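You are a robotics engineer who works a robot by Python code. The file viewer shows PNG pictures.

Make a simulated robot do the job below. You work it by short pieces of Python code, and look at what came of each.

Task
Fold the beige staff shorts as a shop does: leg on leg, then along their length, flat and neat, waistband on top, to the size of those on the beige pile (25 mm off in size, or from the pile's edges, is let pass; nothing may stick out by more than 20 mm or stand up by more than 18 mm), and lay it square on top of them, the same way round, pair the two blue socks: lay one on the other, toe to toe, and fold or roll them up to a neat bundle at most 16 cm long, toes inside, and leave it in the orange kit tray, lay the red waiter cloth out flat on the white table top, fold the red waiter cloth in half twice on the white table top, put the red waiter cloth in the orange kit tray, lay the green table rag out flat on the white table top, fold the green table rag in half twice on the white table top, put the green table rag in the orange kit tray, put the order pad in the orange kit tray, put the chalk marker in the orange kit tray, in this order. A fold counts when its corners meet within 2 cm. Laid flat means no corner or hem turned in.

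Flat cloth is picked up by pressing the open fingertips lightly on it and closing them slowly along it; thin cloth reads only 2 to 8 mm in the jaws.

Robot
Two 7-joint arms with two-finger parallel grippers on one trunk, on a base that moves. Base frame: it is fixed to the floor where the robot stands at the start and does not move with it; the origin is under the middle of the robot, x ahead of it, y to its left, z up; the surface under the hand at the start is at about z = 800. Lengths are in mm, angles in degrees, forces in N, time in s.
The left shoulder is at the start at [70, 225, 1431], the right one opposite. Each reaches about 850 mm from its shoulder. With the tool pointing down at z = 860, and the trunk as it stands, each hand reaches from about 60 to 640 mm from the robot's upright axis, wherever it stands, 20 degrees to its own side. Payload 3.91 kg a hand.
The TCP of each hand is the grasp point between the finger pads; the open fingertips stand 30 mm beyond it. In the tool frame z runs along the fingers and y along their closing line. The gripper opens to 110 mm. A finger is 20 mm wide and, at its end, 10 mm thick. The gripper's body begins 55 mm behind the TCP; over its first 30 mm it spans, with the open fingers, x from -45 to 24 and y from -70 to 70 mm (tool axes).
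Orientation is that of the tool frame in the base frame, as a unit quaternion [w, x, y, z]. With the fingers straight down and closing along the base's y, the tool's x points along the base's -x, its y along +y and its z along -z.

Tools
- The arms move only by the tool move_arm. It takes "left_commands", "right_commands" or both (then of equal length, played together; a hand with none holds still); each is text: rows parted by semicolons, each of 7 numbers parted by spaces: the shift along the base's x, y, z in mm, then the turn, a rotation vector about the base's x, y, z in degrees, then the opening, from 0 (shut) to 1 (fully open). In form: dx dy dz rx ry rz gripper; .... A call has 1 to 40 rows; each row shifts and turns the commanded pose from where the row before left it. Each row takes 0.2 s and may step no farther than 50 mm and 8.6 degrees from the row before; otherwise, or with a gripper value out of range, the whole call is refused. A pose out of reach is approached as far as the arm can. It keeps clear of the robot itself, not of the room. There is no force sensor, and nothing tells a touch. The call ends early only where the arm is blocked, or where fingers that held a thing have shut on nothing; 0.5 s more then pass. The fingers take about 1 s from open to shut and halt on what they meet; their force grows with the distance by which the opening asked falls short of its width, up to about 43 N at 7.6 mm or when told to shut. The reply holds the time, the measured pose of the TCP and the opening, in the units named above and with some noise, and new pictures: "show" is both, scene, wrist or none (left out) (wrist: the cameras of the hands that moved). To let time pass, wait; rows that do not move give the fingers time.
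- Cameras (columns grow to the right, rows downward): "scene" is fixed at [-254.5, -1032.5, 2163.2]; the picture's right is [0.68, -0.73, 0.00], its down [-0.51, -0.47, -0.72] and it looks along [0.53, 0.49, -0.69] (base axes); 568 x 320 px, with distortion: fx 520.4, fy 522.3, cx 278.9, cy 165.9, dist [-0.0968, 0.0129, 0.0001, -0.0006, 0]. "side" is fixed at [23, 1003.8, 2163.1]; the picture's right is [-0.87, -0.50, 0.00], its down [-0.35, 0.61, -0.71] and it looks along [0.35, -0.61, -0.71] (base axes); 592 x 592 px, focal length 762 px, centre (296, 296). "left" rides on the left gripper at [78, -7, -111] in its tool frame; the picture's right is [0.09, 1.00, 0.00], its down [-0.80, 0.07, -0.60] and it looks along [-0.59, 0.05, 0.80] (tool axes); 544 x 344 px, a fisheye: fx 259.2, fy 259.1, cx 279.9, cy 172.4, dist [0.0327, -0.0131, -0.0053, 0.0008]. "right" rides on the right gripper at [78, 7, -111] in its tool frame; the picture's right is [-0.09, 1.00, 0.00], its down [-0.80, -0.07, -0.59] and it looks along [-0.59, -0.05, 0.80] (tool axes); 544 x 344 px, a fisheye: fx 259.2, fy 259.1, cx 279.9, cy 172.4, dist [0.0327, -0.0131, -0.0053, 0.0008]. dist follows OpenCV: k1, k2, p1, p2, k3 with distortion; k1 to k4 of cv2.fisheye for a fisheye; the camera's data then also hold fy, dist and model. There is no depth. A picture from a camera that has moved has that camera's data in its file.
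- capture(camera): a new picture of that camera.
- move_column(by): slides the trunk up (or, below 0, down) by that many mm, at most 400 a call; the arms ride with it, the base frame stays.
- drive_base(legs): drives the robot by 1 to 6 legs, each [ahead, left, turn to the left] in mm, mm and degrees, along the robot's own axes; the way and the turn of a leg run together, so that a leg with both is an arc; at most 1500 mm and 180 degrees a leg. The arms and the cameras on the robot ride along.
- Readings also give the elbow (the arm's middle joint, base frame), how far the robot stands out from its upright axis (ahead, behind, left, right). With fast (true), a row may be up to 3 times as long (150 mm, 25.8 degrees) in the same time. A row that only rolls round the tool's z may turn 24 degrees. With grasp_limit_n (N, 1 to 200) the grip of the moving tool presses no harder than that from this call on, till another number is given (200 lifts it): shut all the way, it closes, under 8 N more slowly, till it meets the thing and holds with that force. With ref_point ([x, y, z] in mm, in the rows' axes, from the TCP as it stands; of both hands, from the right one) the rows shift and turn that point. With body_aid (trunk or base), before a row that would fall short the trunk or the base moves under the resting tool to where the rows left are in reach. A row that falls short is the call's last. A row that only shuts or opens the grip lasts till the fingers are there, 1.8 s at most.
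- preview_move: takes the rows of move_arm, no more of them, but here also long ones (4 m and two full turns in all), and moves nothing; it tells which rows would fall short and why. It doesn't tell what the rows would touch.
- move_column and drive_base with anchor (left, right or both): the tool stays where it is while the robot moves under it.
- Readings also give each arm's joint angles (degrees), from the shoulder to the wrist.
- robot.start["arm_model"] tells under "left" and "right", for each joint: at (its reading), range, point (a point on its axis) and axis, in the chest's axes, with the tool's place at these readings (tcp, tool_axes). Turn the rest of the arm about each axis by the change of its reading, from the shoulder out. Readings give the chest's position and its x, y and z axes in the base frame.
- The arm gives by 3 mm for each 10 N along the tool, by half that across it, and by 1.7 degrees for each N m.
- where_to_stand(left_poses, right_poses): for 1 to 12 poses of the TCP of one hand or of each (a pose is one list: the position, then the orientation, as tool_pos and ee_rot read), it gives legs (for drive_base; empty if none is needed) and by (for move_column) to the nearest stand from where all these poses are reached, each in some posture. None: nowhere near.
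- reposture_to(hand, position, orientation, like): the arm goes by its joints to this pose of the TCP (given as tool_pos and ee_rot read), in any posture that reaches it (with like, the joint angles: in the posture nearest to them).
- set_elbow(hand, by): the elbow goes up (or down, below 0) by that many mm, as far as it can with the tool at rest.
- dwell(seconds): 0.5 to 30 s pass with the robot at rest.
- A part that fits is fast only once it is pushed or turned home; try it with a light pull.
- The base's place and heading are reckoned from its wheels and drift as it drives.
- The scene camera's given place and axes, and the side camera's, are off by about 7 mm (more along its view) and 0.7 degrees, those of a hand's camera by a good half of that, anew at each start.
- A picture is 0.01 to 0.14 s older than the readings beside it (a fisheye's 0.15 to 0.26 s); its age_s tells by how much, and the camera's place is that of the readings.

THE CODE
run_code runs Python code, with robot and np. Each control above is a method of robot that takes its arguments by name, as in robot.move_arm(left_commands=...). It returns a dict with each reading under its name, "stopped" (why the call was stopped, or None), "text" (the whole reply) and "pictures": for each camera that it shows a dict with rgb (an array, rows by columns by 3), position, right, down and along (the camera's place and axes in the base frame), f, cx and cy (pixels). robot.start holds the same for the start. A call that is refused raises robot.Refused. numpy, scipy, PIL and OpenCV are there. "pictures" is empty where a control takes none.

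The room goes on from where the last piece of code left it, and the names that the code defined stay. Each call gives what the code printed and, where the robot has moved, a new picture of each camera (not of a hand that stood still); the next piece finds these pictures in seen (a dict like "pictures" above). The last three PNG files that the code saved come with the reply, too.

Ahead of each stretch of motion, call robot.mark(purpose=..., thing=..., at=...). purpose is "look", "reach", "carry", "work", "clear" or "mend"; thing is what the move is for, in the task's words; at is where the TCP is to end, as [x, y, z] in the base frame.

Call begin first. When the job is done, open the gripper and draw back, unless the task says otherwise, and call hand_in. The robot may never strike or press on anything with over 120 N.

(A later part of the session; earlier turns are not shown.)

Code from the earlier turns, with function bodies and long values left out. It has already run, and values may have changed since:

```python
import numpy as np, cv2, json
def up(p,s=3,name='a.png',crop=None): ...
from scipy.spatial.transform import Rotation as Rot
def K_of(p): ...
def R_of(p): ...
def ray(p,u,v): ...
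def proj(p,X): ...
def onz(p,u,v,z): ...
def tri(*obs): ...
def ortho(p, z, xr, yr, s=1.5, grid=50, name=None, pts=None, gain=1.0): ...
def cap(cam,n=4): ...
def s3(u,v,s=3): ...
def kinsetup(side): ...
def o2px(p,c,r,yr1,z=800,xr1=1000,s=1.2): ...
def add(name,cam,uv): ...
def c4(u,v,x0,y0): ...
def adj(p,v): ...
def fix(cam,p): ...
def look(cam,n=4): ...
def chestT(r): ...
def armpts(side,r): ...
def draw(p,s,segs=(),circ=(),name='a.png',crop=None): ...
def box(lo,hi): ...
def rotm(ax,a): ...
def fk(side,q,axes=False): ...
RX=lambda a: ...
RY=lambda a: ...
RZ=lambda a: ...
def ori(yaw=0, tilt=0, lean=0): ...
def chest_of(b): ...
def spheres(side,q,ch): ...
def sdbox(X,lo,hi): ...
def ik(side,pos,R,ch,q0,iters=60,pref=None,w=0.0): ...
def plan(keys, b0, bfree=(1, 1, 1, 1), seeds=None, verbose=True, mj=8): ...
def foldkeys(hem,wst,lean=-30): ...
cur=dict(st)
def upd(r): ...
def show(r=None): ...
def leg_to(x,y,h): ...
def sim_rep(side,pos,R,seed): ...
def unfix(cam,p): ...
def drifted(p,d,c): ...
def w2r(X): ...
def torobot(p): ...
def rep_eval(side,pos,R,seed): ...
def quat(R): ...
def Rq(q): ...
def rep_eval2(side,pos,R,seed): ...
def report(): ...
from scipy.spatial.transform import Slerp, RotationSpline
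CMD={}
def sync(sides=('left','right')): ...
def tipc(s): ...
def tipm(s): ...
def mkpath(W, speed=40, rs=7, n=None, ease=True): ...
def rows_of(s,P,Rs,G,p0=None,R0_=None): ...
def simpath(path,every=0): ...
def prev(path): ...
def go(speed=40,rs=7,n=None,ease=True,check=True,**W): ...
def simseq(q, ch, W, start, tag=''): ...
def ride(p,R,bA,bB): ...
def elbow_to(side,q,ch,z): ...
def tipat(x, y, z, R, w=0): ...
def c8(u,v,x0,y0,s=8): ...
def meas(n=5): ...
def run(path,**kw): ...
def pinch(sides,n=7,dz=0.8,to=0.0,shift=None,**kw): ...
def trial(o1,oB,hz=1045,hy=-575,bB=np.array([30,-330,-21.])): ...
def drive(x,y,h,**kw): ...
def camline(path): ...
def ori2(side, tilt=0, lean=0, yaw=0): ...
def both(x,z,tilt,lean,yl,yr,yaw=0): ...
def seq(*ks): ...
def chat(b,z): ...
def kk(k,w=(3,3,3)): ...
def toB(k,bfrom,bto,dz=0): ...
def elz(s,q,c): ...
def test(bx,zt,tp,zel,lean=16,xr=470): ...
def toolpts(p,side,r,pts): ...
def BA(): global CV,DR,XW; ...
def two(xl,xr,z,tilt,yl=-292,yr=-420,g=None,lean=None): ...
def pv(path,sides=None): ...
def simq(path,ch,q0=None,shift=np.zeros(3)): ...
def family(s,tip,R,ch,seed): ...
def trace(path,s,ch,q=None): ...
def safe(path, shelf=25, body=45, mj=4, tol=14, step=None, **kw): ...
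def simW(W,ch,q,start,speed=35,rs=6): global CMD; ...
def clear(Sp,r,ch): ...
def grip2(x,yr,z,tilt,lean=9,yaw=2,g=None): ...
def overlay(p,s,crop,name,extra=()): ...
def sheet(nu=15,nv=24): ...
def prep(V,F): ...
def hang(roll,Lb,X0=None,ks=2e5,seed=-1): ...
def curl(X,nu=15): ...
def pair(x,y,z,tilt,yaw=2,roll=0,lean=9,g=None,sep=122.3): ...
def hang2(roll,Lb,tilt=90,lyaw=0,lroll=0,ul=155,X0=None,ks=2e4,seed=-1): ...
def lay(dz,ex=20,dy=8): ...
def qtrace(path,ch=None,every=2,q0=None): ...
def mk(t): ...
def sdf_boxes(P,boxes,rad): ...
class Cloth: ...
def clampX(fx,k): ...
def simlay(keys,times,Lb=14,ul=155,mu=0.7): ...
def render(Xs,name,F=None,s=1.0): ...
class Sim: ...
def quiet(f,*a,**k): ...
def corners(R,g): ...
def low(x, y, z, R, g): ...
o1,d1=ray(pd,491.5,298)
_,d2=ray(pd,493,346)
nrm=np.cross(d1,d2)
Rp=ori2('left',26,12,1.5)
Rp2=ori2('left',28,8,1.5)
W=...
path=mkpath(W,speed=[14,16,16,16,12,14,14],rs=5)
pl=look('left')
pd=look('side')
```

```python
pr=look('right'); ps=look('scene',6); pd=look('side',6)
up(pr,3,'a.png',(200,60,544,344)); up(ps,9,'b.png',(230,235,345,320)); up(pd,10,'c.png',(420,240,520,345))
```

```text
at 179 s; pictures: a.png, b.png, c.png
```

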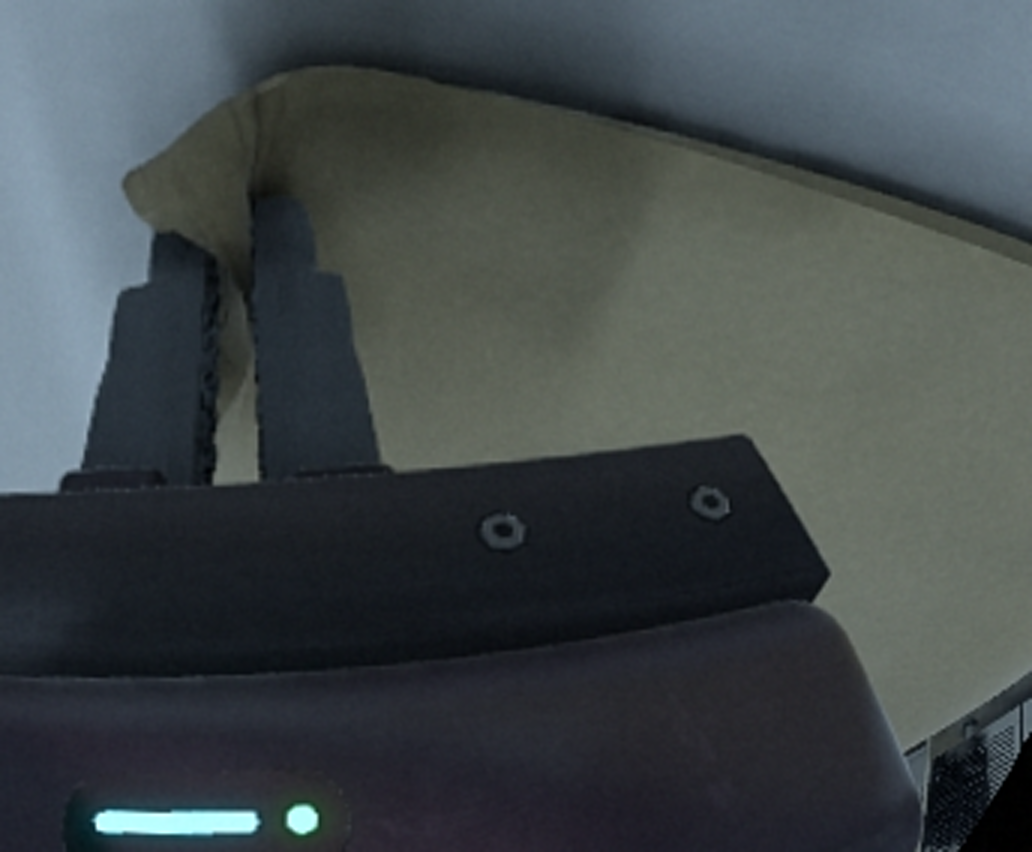

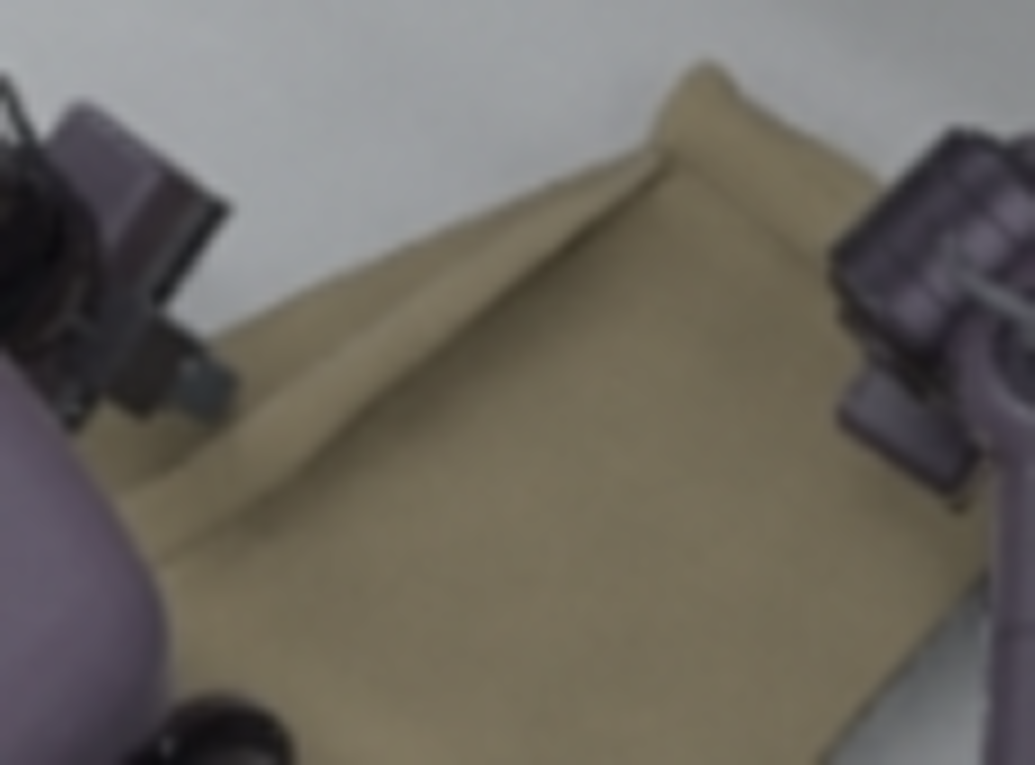

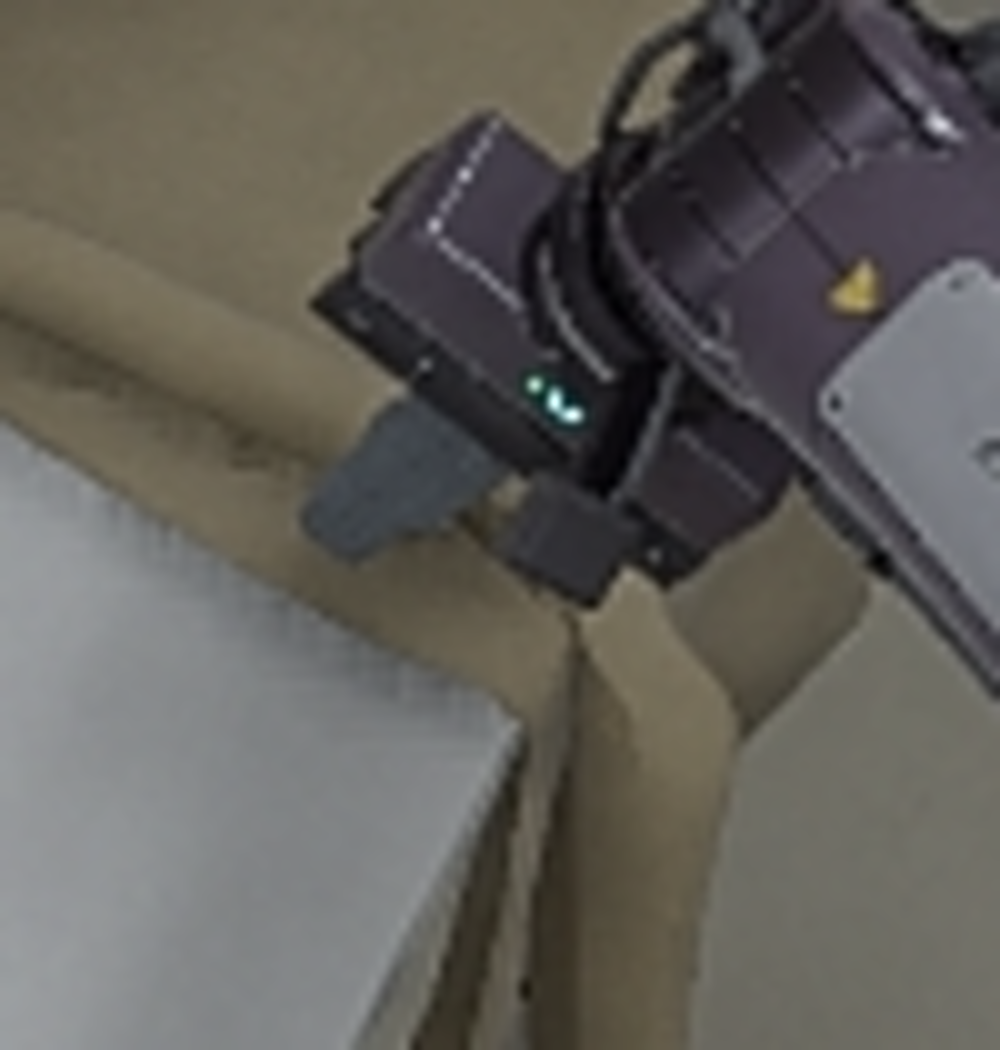

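```python
def tricurve(pA,ptsA,pB,ptsB):
    ptsB=np.array(ptsB,float); t=np.linspace(0,len(ptsB)-1,200); B=np.stack([np.interp(t,np.arange(len(ptsB)),ptsB[:,i]) for i in(0,1)],1); out=[]
    for u,v in ptsA:
        rs=[tri((pA,u,v),(pB,*b)) for b in B]; out.append(min(rs,key=lambda r:r[1][0])); print(out[-1])
    return out
S_=[(230+u/9,235+v/9) for u,v in ((170,565),(225,520),(300,470),(380,395),(450,340),(560,250))]
_=tricurve(ps,S_,pl,[(u/2.5,v/2.5) for u,v in ((245,330),(270,395),(330,435),(400,470),(500,500),(600,500),(760,470),(900,415),(1010,370))])
print('side'); _=tricurve(ps,S_,pd,[(420+u/10,240+v/10) for u,v in ((0,195),(100,235),(250,310),(350,360),(500,450),(630,570),(735,710))])
_=tricurve(pd,[(420+735/10,240+710/10),(420+700/10,240+950/10)],pl,[(u/2.5,v/2.5) for u,v in ((255,110),(243,220),(245,330),(270,395),(330,435),(400,470))])
```

```text
(array([ 291.3, -407.8,  806.6]), [0.2, 0.2])
(array([ 312.5, -413.1,  815. ]), [0.1, 0.1])
(array([ 341.2, -419.4,  817.7]), [0.3, 0.3])
(array([ 378.9, -420.7,  822. ]), [0.3, 0.3])
(array([ 411.9, -422. ,  819.4]), [0.4, 0.4])
(array([ 465.8, -423.5,  815.8]), [0.3, 0.3])
side
(array([ 292.3, -407.4,  805.6]), [0.3, 0.3])
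(array([ 313.3, -412.2,  813.1]), [0.1, 0.1])
(array([ 342.1, -418.7,  816.3]), [0.0, 0.0])
(array([ 378.6, -420.9,  822.2]), [0.1, 0.1])
(array([ 409.2, -424.3,  823.9]), [0.1, 0.1])
(array([ 460.4, -428.1,  825.4]), [0.0, 0.0])
(array([ 249.5, -437.1,  734.2]), [0.1, 0.1])
(array([ 234.7, -387.6,  697.6]), [0.1, 0.1])
at 179 s; pictures: none, as the robot has not moved
```

```python
for t in (15,22,28):
  for yaw in (0,180):
    O_=lambda ln:(ori(0,t,ln) if yaw==0 else ori(0,t,ln)@RZ(-180))
    m=Sim(); print(t,yaw)
    Rm=Slerp([0,1],Rot.from_matrix([CMD['left'][1],O_(0)]))(0.25).as_matrix()
    m.arms({'left':[((355,-368,848),Rm,.1),((375,-405,852),O_(0),.5)]})
    m.arms({'left':[low(375,-408,808.5,O_(0),.5),low(375,-375,808.5,O_(0),.3)]})
    m.arms({'left':[((370,-365,845),O_(-25),0),((372,-375,814),O_(-25),0)]})
```

```text
15 0
 l [375, -405, 852] ([207, 64, 509, 99], 0, 0, [52, 36, -73, 107, -84, -44, 151]) elb [209, -129, 1128] gap 81
 l [375, -375, 811] ([208, 84, 510, 99], 3, 0, [48, 42, -75, 105, -71, -45, 138]) elb [183, -105, 1125] gap 96
 l [372, -375, 814] ([221, 58, 511, 99], 14, 0, [37, 59, -69, 109, -43, -19, 119]) elb [111, -45, 1147] gap 145
15 180
 l [375, -405, 852] ([197, 63, 463, 99], 0, 0, [52, 36, -73, 107, -84, -44, -30]) elb [209, -129, 1128] gap 90
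 l [375, -375, 811] ([205, 79, 463, 99], 2, 0, [48, 42, -75, 105, -71, -45, -42]) elb [183, -105, 1125] gap 105
 l [372, -375, 814] ([209, 53, 464, 99], 14, 0, [37, 59, -69, 109, -43, -19, -61]) elb [111, -45, 1147] gap 151
22 0
 l [375, -405, 852] ([264, 63, 520, 89], 10, 0, [-1, 11, -16, 113, -69, -86, 87]) elb [22, -243, 983] gap 89
 l [375, -375, 812] ([276, 82, 523, 99], 18, 0, [5, 30, -29, 110, -58, -71, 94]) elb [46, -153, 1017] gap 104
 l [372, -375, 814] ([274, 55, 525, 99], 14, 0, [-8, 28, -9, 110, -60, -42, 86]) elb [-12, -158, 1012] gap 145
22 180
 l [375, -405, 852] ([212, 63, 482, 99], 2, 0, [42, 37, -65, 111, -81, -56, -35]) elb [179, -125, 1099] gap 94
 l [375, -375, 812] ([219, 75, 482, 99], 7, 0, [39, 45, -69, 110, -62, -55, -51]) elb [151, -93, 1108] gap 112
 l [372, -375, 814] ([223, 48, 484, 99], 23, 0, [29, 61, -65, 113, -33, -25, -67]) elb [88, -40, 1142] gap 153
28 0
 l [375, -405, 852] ([269, 63, 525, 99], 20, 0, [0, 29, -32, 119, -35, -78, 75]) elb [23, -159, 1011] gap 95
 l [375, -375, 813] ([290, 79, 530, 99], 26, 0, [3, 39, -39, 115, -30, -68, 79]) elb [33, -116, 1039] gap 110
 l [372, -375, 814] ([286, 51, 532, 99], 24, 0, [-13, 35, -14, 114, -43, -38, 82]) elb [-32, -129, 1032] gap 152
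28 180
 l [375, -405, 852] ([226, 63, 499, 99], 14, 0, [40, 41, -68, 115, -69, -62, -42]) elb [163, -109, 1101] gap 100
 l [375, -375, 813] ([232, 70, 499, 99], 20, 0, [41, 49, -78, 114, -46, -58, -58]) elb [145, -78, 1122] gap 118
 l [372, -375, 814] ([237, 42, 500, 99], 23, 0, [35, 64, -78, 115, -19, -28, -69]) elb [91, -32, 1159] gap 158
at 179 s; pictures: none, as the robot has not moved
```

```python
O_=lambda ln,t=26:ori(0,t,ln)
Rm=Slerp([0,1],Rot.from_matrix([CMD['left'][1],O_(0)]))(0.25).as_matrix()
path=mkpath({'left':[((355,-368,848),Rm,.1),((374,-410,850),O_(0),.55)]},speed=30,rs=8); print(simq(path,chestT(cur)))
robot.mark(purpose='mend',thing='beige staff shorts',at=[362,-410,840])
r=safe(path)
pl=look('left'); pd=look('side')
up(pl,4,'a.png',(120,0,440,230)); overlay(pd,8,(400,230,520,350),'b.png')
```

```text
{'left': ([268, 65, 524, 99], 20, 0, [0, 24, -29, 117, -45, -80, 79])}
left tip [ 372.6 -410.3  850.1] err [-1.3 -0.2  0.1] w 59.0 q [-1, 24, -29, 118, -43, -80, 78]
at 182 s; pictures: scene, left, side, a.png, b.png
```

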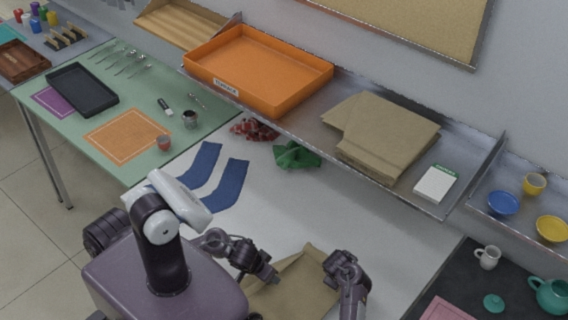

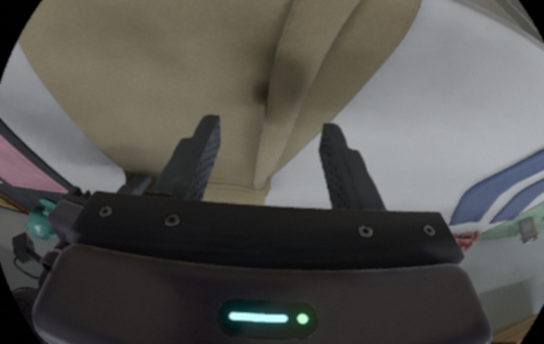

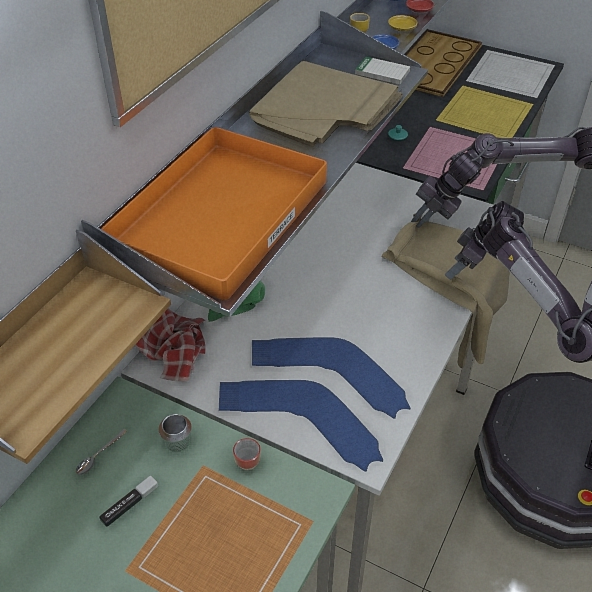

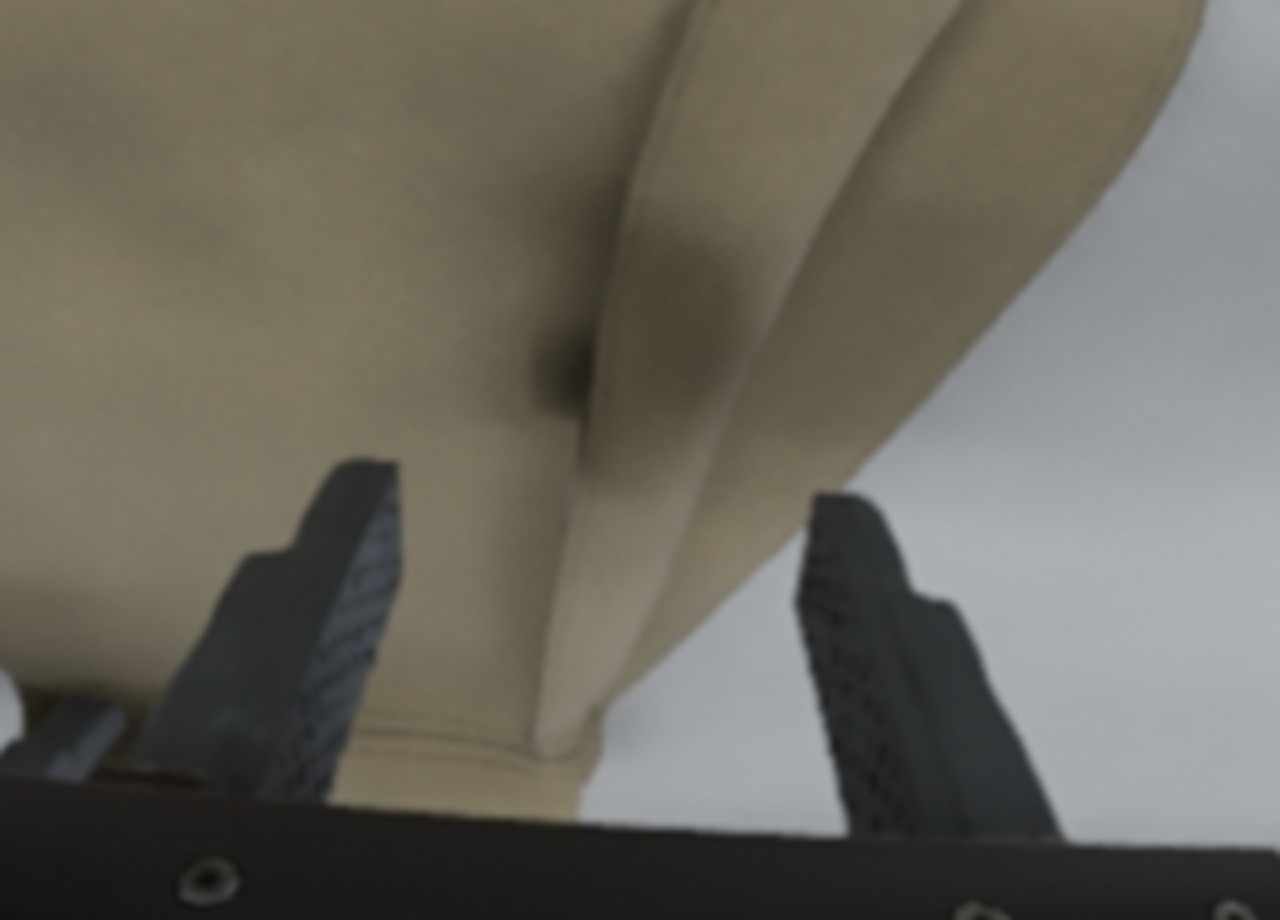

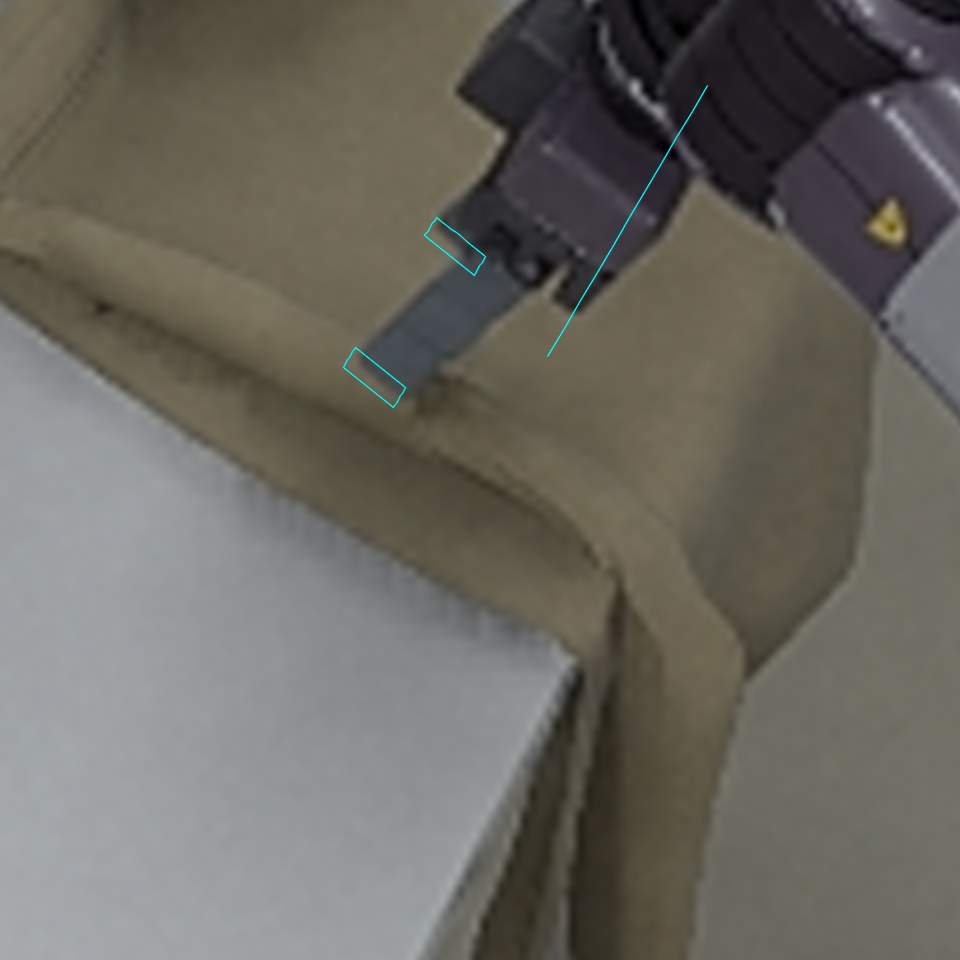

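```python
for u,v,z in ((600,330,820),(650,130,815),(760,340,818),(860,160,815),(1000,330,803)): print(onz(pl,120+u/4,v/4,z).round())
R_=O_(0)
# inner (right) finger's face at y_c-w/2
W={'left':[low(376,-408,809,R_,.55),low(376,-372,809,R_,.45),low(375,-376,816,R_,.22),low(375,-387,818,R_,0),(None,None,0)]}
path=mkpath(W,speed=[14,10,5,5,1],rs=5); print(len(path['left'][0]),simq(path,chestT(cur)))
robot.mark(purpose='mend',thing='beige staff shorts',at=[362,-387,850])
r=safe(path)
pl=look('left'); pd=look('side')
up(pl,4,'a.png',(120,0,440,230)); overlay(pd,8,(400,230,520,350),'b.png')
```

```text
[ 362. -413.  820.]
[ 328. -408.  815.]
[ 363. -388.  818.]
[ 329. -379.  815.]
[ 367. -343.  803.]
13 {'left': ([286, 81, 528, 99], 28, 0, [2, 32, -33, 114, -40, -72, 81])}
left tip [ 373.6 -387.7  823. ] err [-1.4 -0.6  0.7] w 2.3 q [2, 33, -34, 116, -42, -72, 84]
at 185 s; pictures: scene, left, side, a.png, b.png
```

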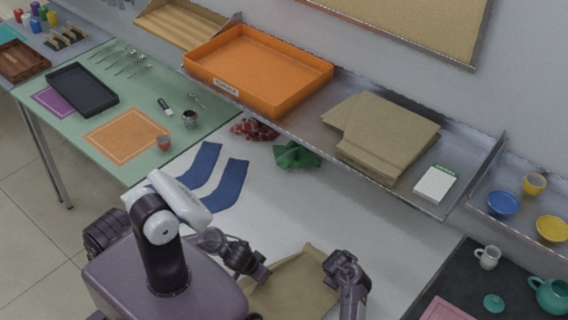

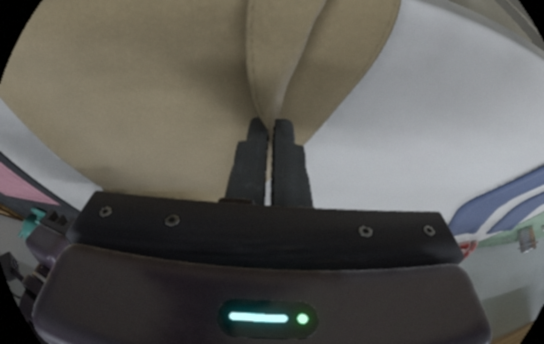

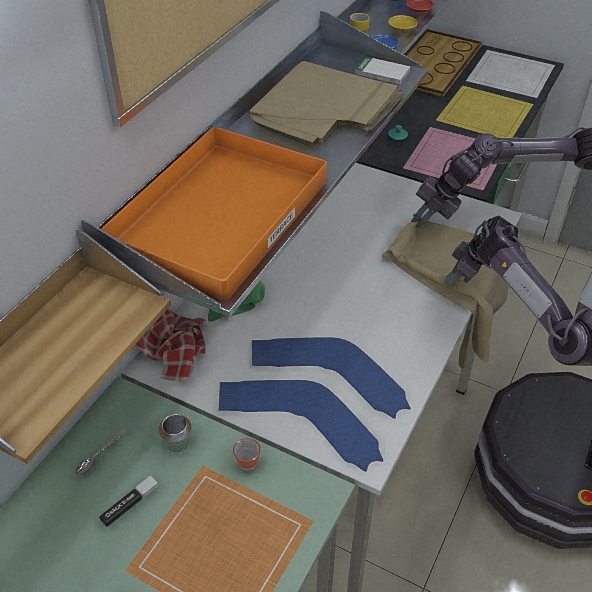

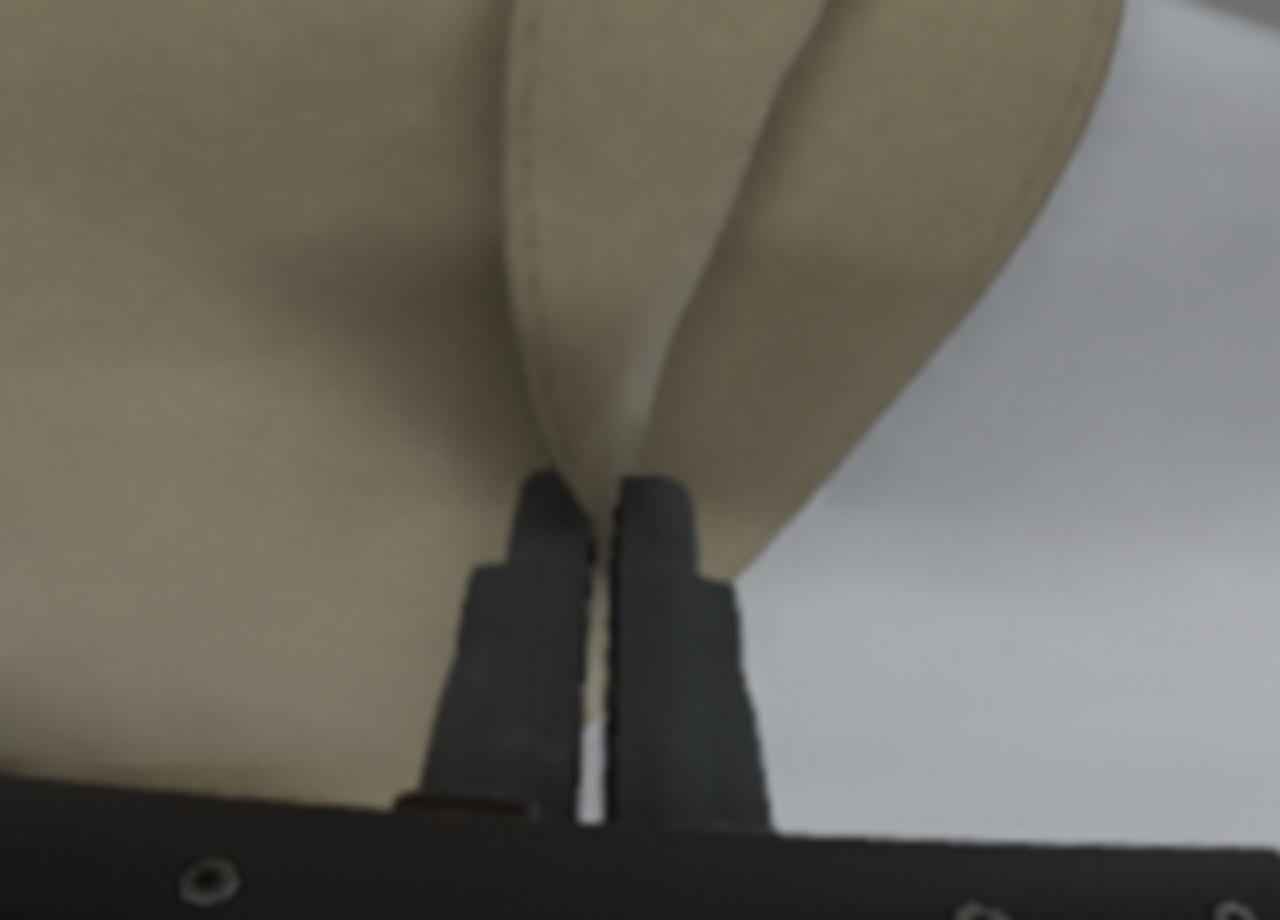

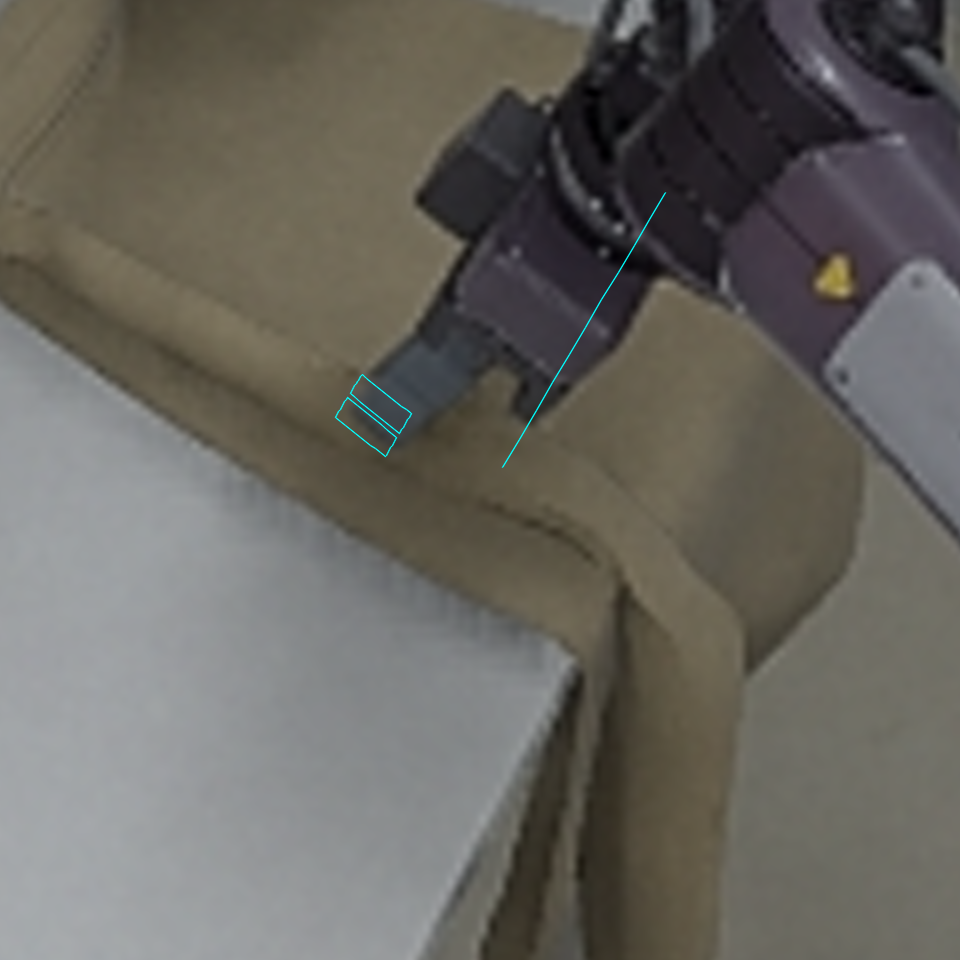

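```python
W={'left':[((370,-374,845),O_(-18,24),0),((366,-350,842),O_(-38,22),0)]}
path=mkpath(W,speed=12,rs=5); print(len(path['left'][0]),simq(path,chestT(cur)))
robot.mark(purpose='mend',thing='beige staff shorts',at=[355,-333,864])
r=safe(path)
pl=look('left'); pd=look('side'); ps=look('scene')
up(pl,2.5,'a.png'); up(pd,6,'b.png',(370,215,520,380)); up(ps,7,'c.png',(220,225,350,320))
```

```text
10 {'left': ([278, 61, 529, 99], 11, 0, [-11, 26, 6, 108, -72, -26, 87])}
left tip [ 365.6 -351.4  842.8] err [-0.5 -1.2  0.7] w 2.3 q [-12, 29, 5, 109, -69, -24, 88]
at 188 s; pictures: scene, left, side, a.png, b.png, c.png
```

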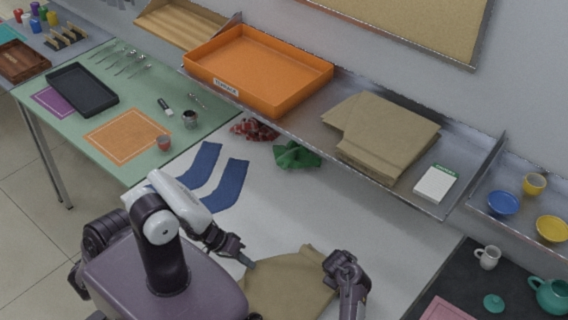

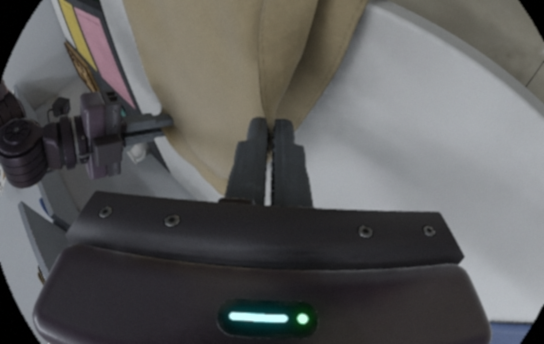

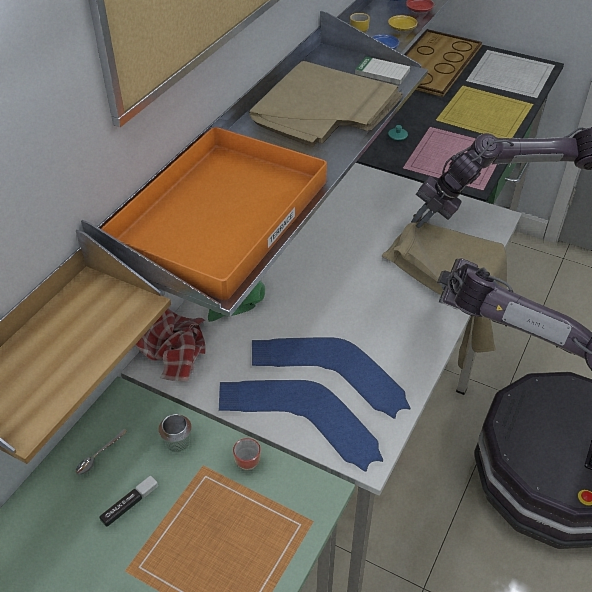

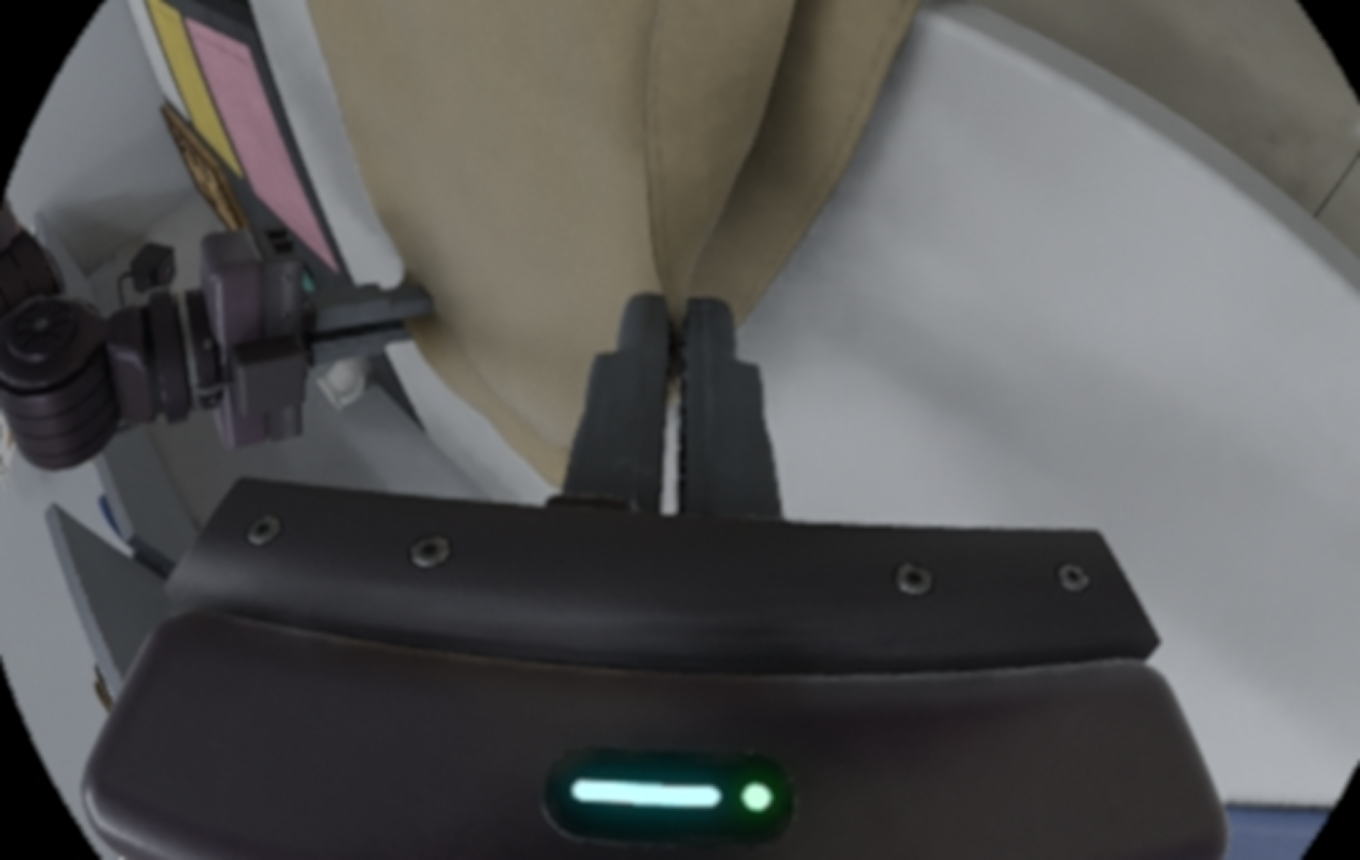

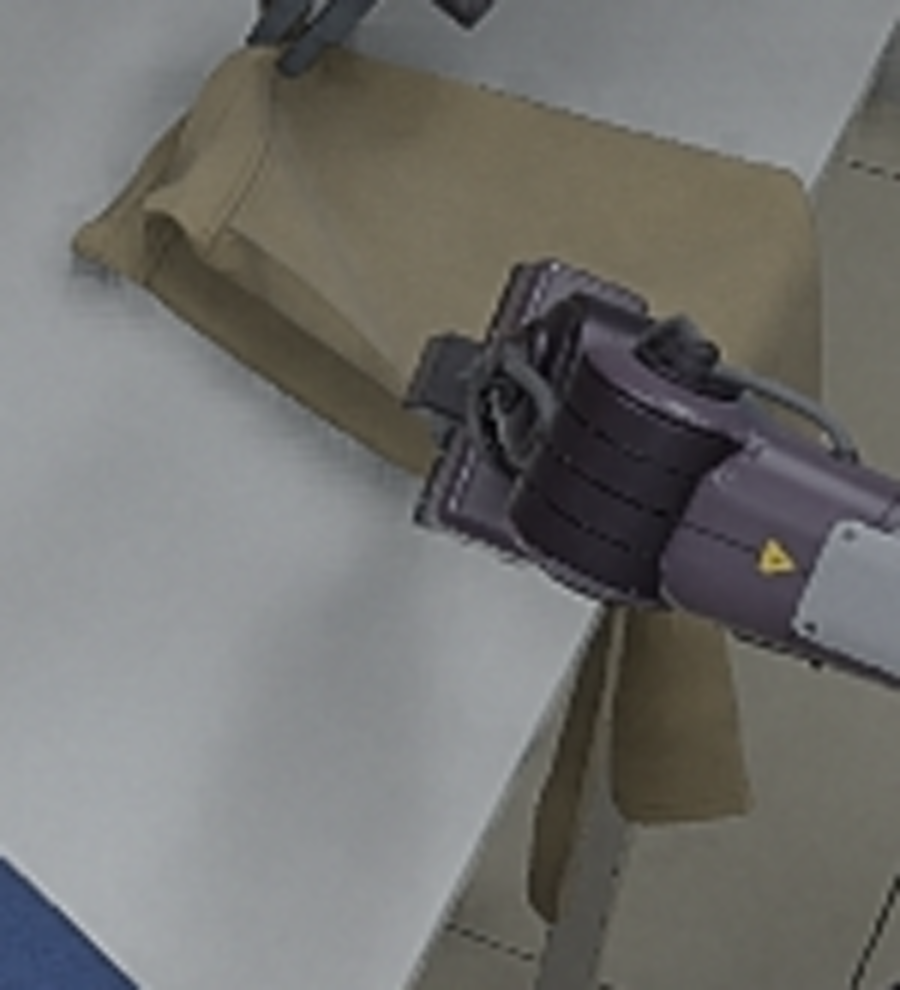

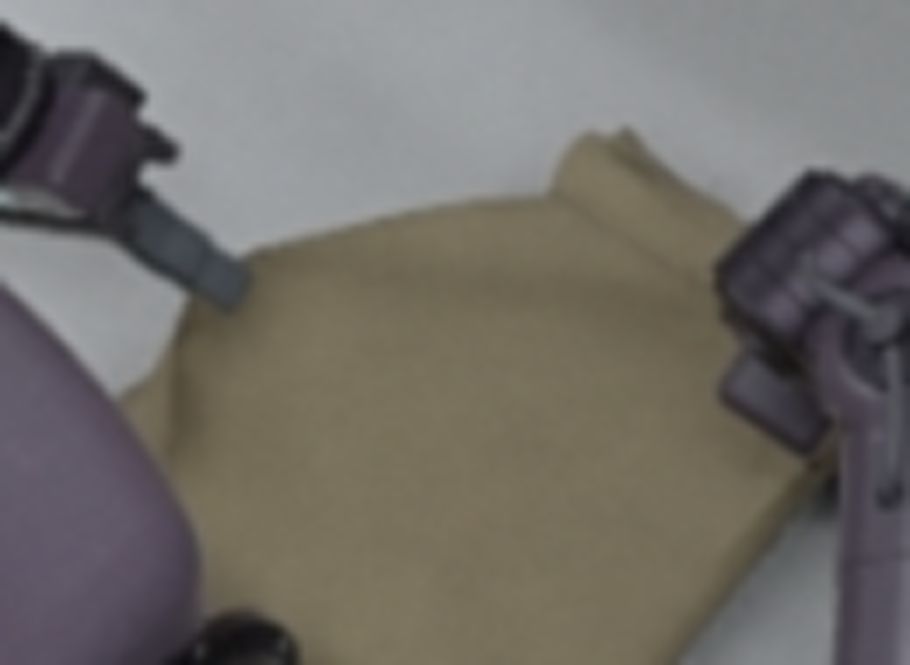

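```python
W={'left':[((342,-354,828),O_(-40,22),0),((312,-356,818),O_(-40,22),0)],'right':[((502,-565,819),),((468,-566,819),)]}
path=mkpath(W,speed=14,rs=5); print(len(path['left'][0]),simq(path,chestT(cur)))
m=Sim(); m.arms(W)
```

```text
7 {'left': ([287, 33, 537, 99], 15, 0, [-23, 27, 7, 112, -65, -21, 82]), 'right': ([164, 61, 348, 99], 40, 0, [19, 23, -39, 96, -42, -62, -7])}
 l [312, -356, 818] ([294, 33, 542, 99], 15, 0, [-24, 27, 7, 112, -64, -21, 81]) elb [-84, -160, 1027] gap 196
 r [468, -566, 819] ([170, 61, 356, 99], 41, 0, [18, 23, -39, 96, -42, -62, -7]) elb [126, -848, 1017] gap 196
at 188 s; pictures: none, as the robot has not moved
```

```python
robot.mark(purpose='mend',thing='beige staff shorts',at=[301,-338,839])
r=safe(path)
pl=look('left'); pd=look('side'); ps=look('scene')
up(pl,2.5,'a.png'); up(pd,5,'b.png',(380,215,540,400)); up(ps,7,'c.png',(220,225,350,320))
```

```text
left tip [ 311.  -356.6  818. ] err [-1.  -0.6 -0. ] w 2.3 q [-24, 27, 8, 113, -64, -21, 81]
right tip [ 467.9 -564.8  819. ] err [-0.2  1.3 -0. ] w 6.7 q [18, 23, -39, 97, -42, -62, -7]
at 192 s; pictures: scene, right, left, side, a.png, b.png, c.png
```

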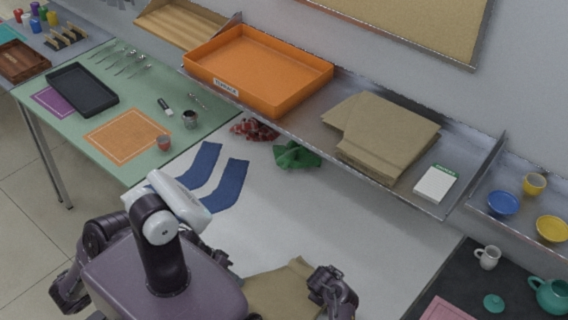

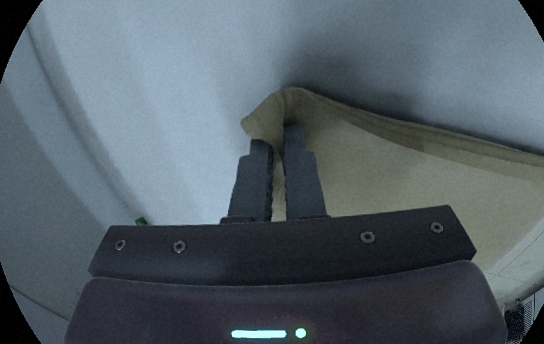

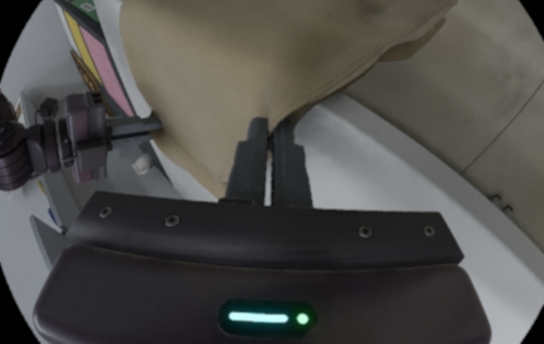

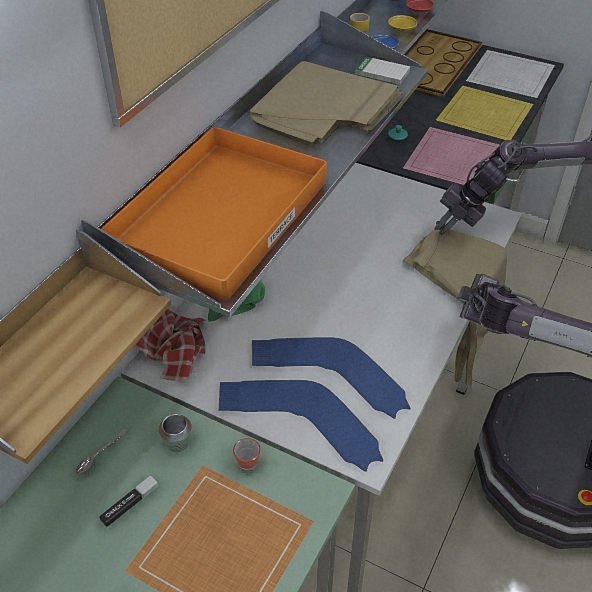

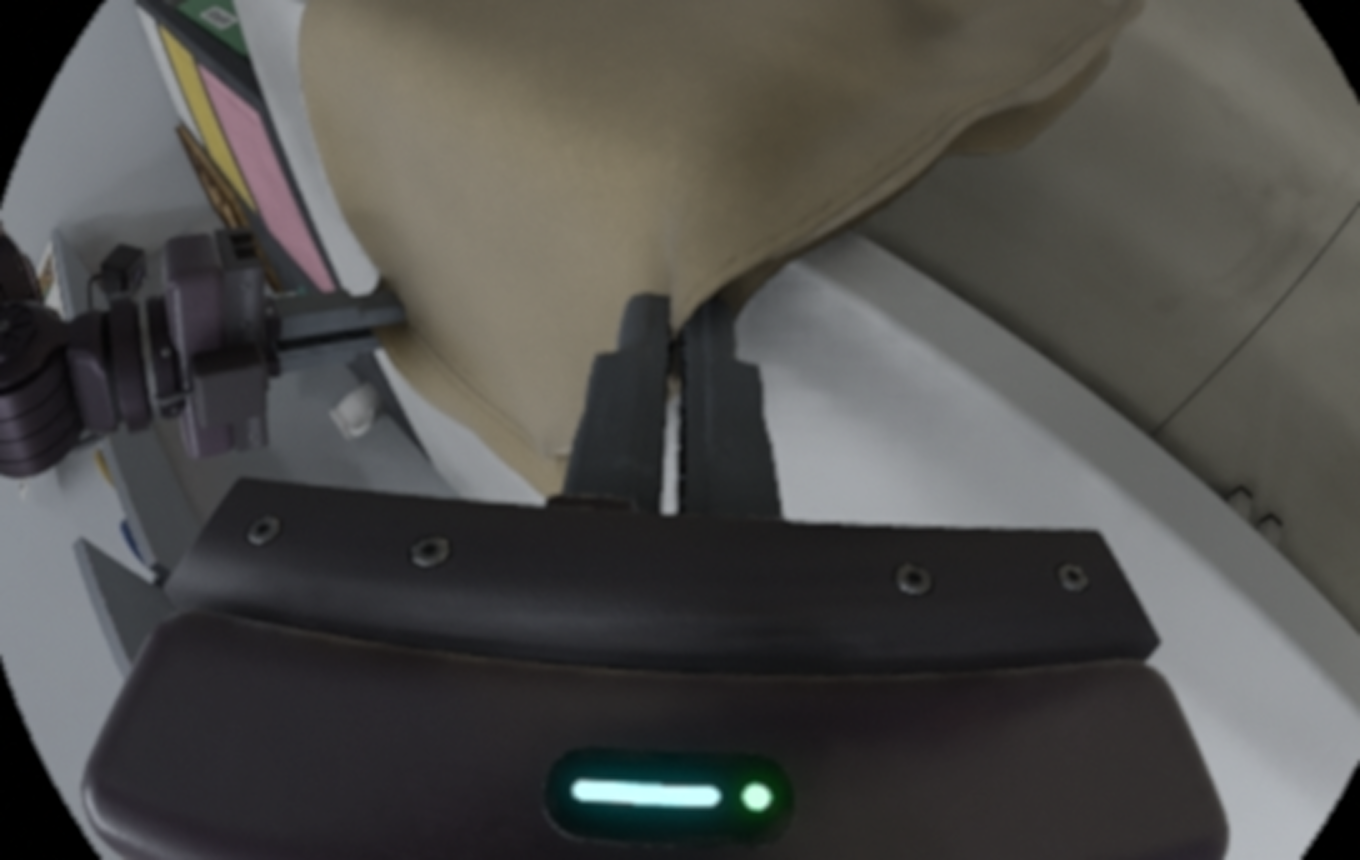

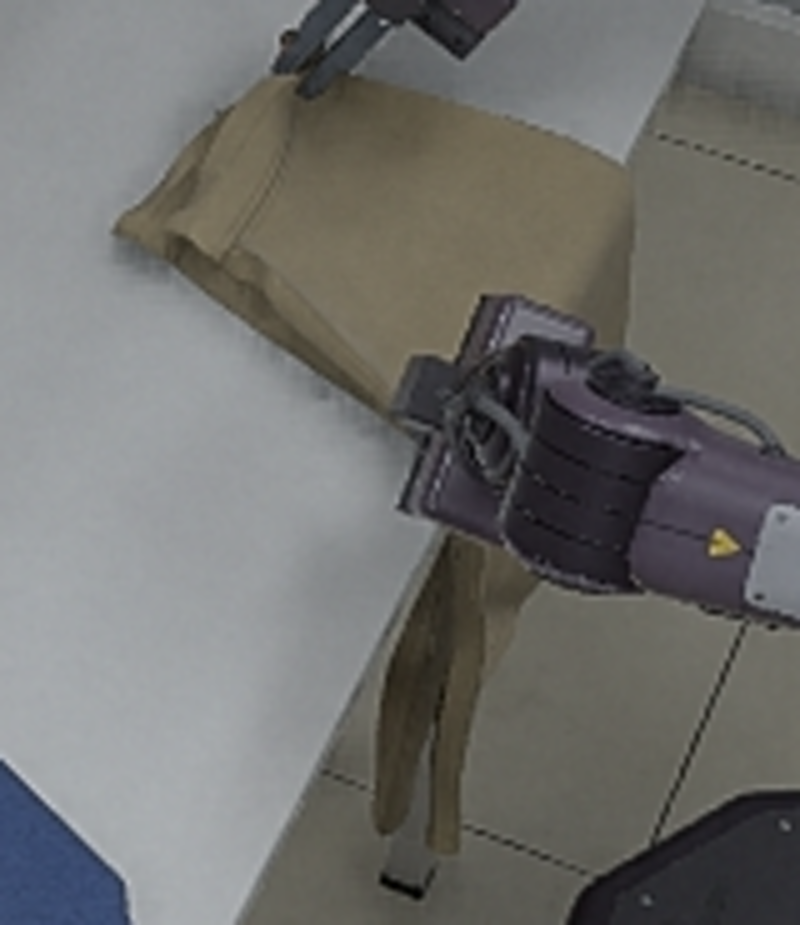

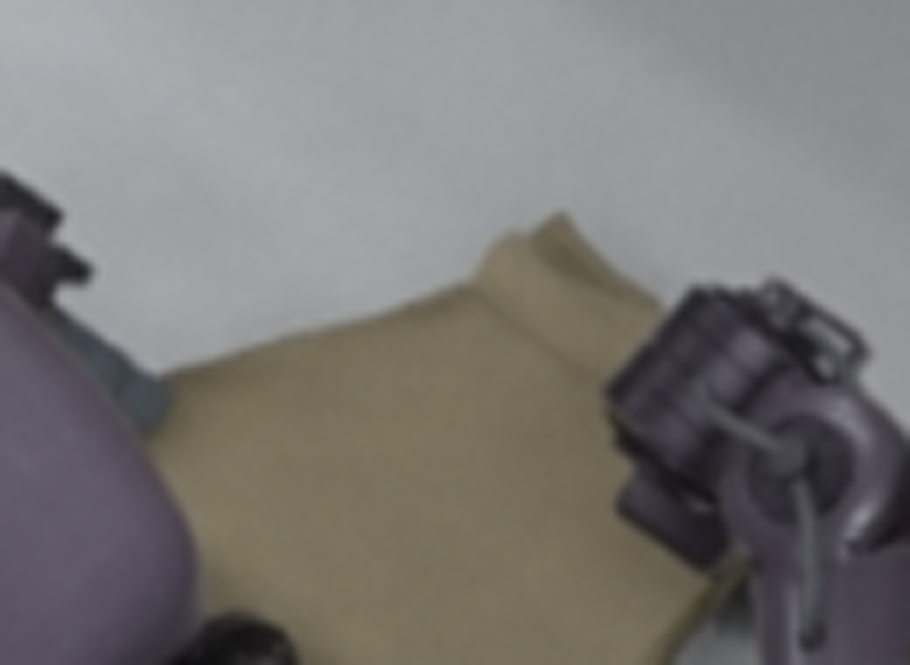

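```python
ortho(pd,807,(230,600),(-680,-260),2.4,50,'a.png',gain=1.2)
print('lower waist end',tri((pd,380+113/5,215+233/5),(ps,220+562/7,225+212/7)))
print('upper waist end',tri((pd,380+168/5,215+235/5),(ps,220+505/7,225+235/7)))
ortho(ps,807,(230,600),(-680,-260),2.4,50,'b.png',gain=1.2)
```

```text
lower waist end (array([ 506.7, -419.6,  806.4]), [1.8, 1.8])
upper waist end (array([ 474.2, -415.6,  821.2]), [0.0, 0.0])
at 192 s; pictures: a.png, b.png
```

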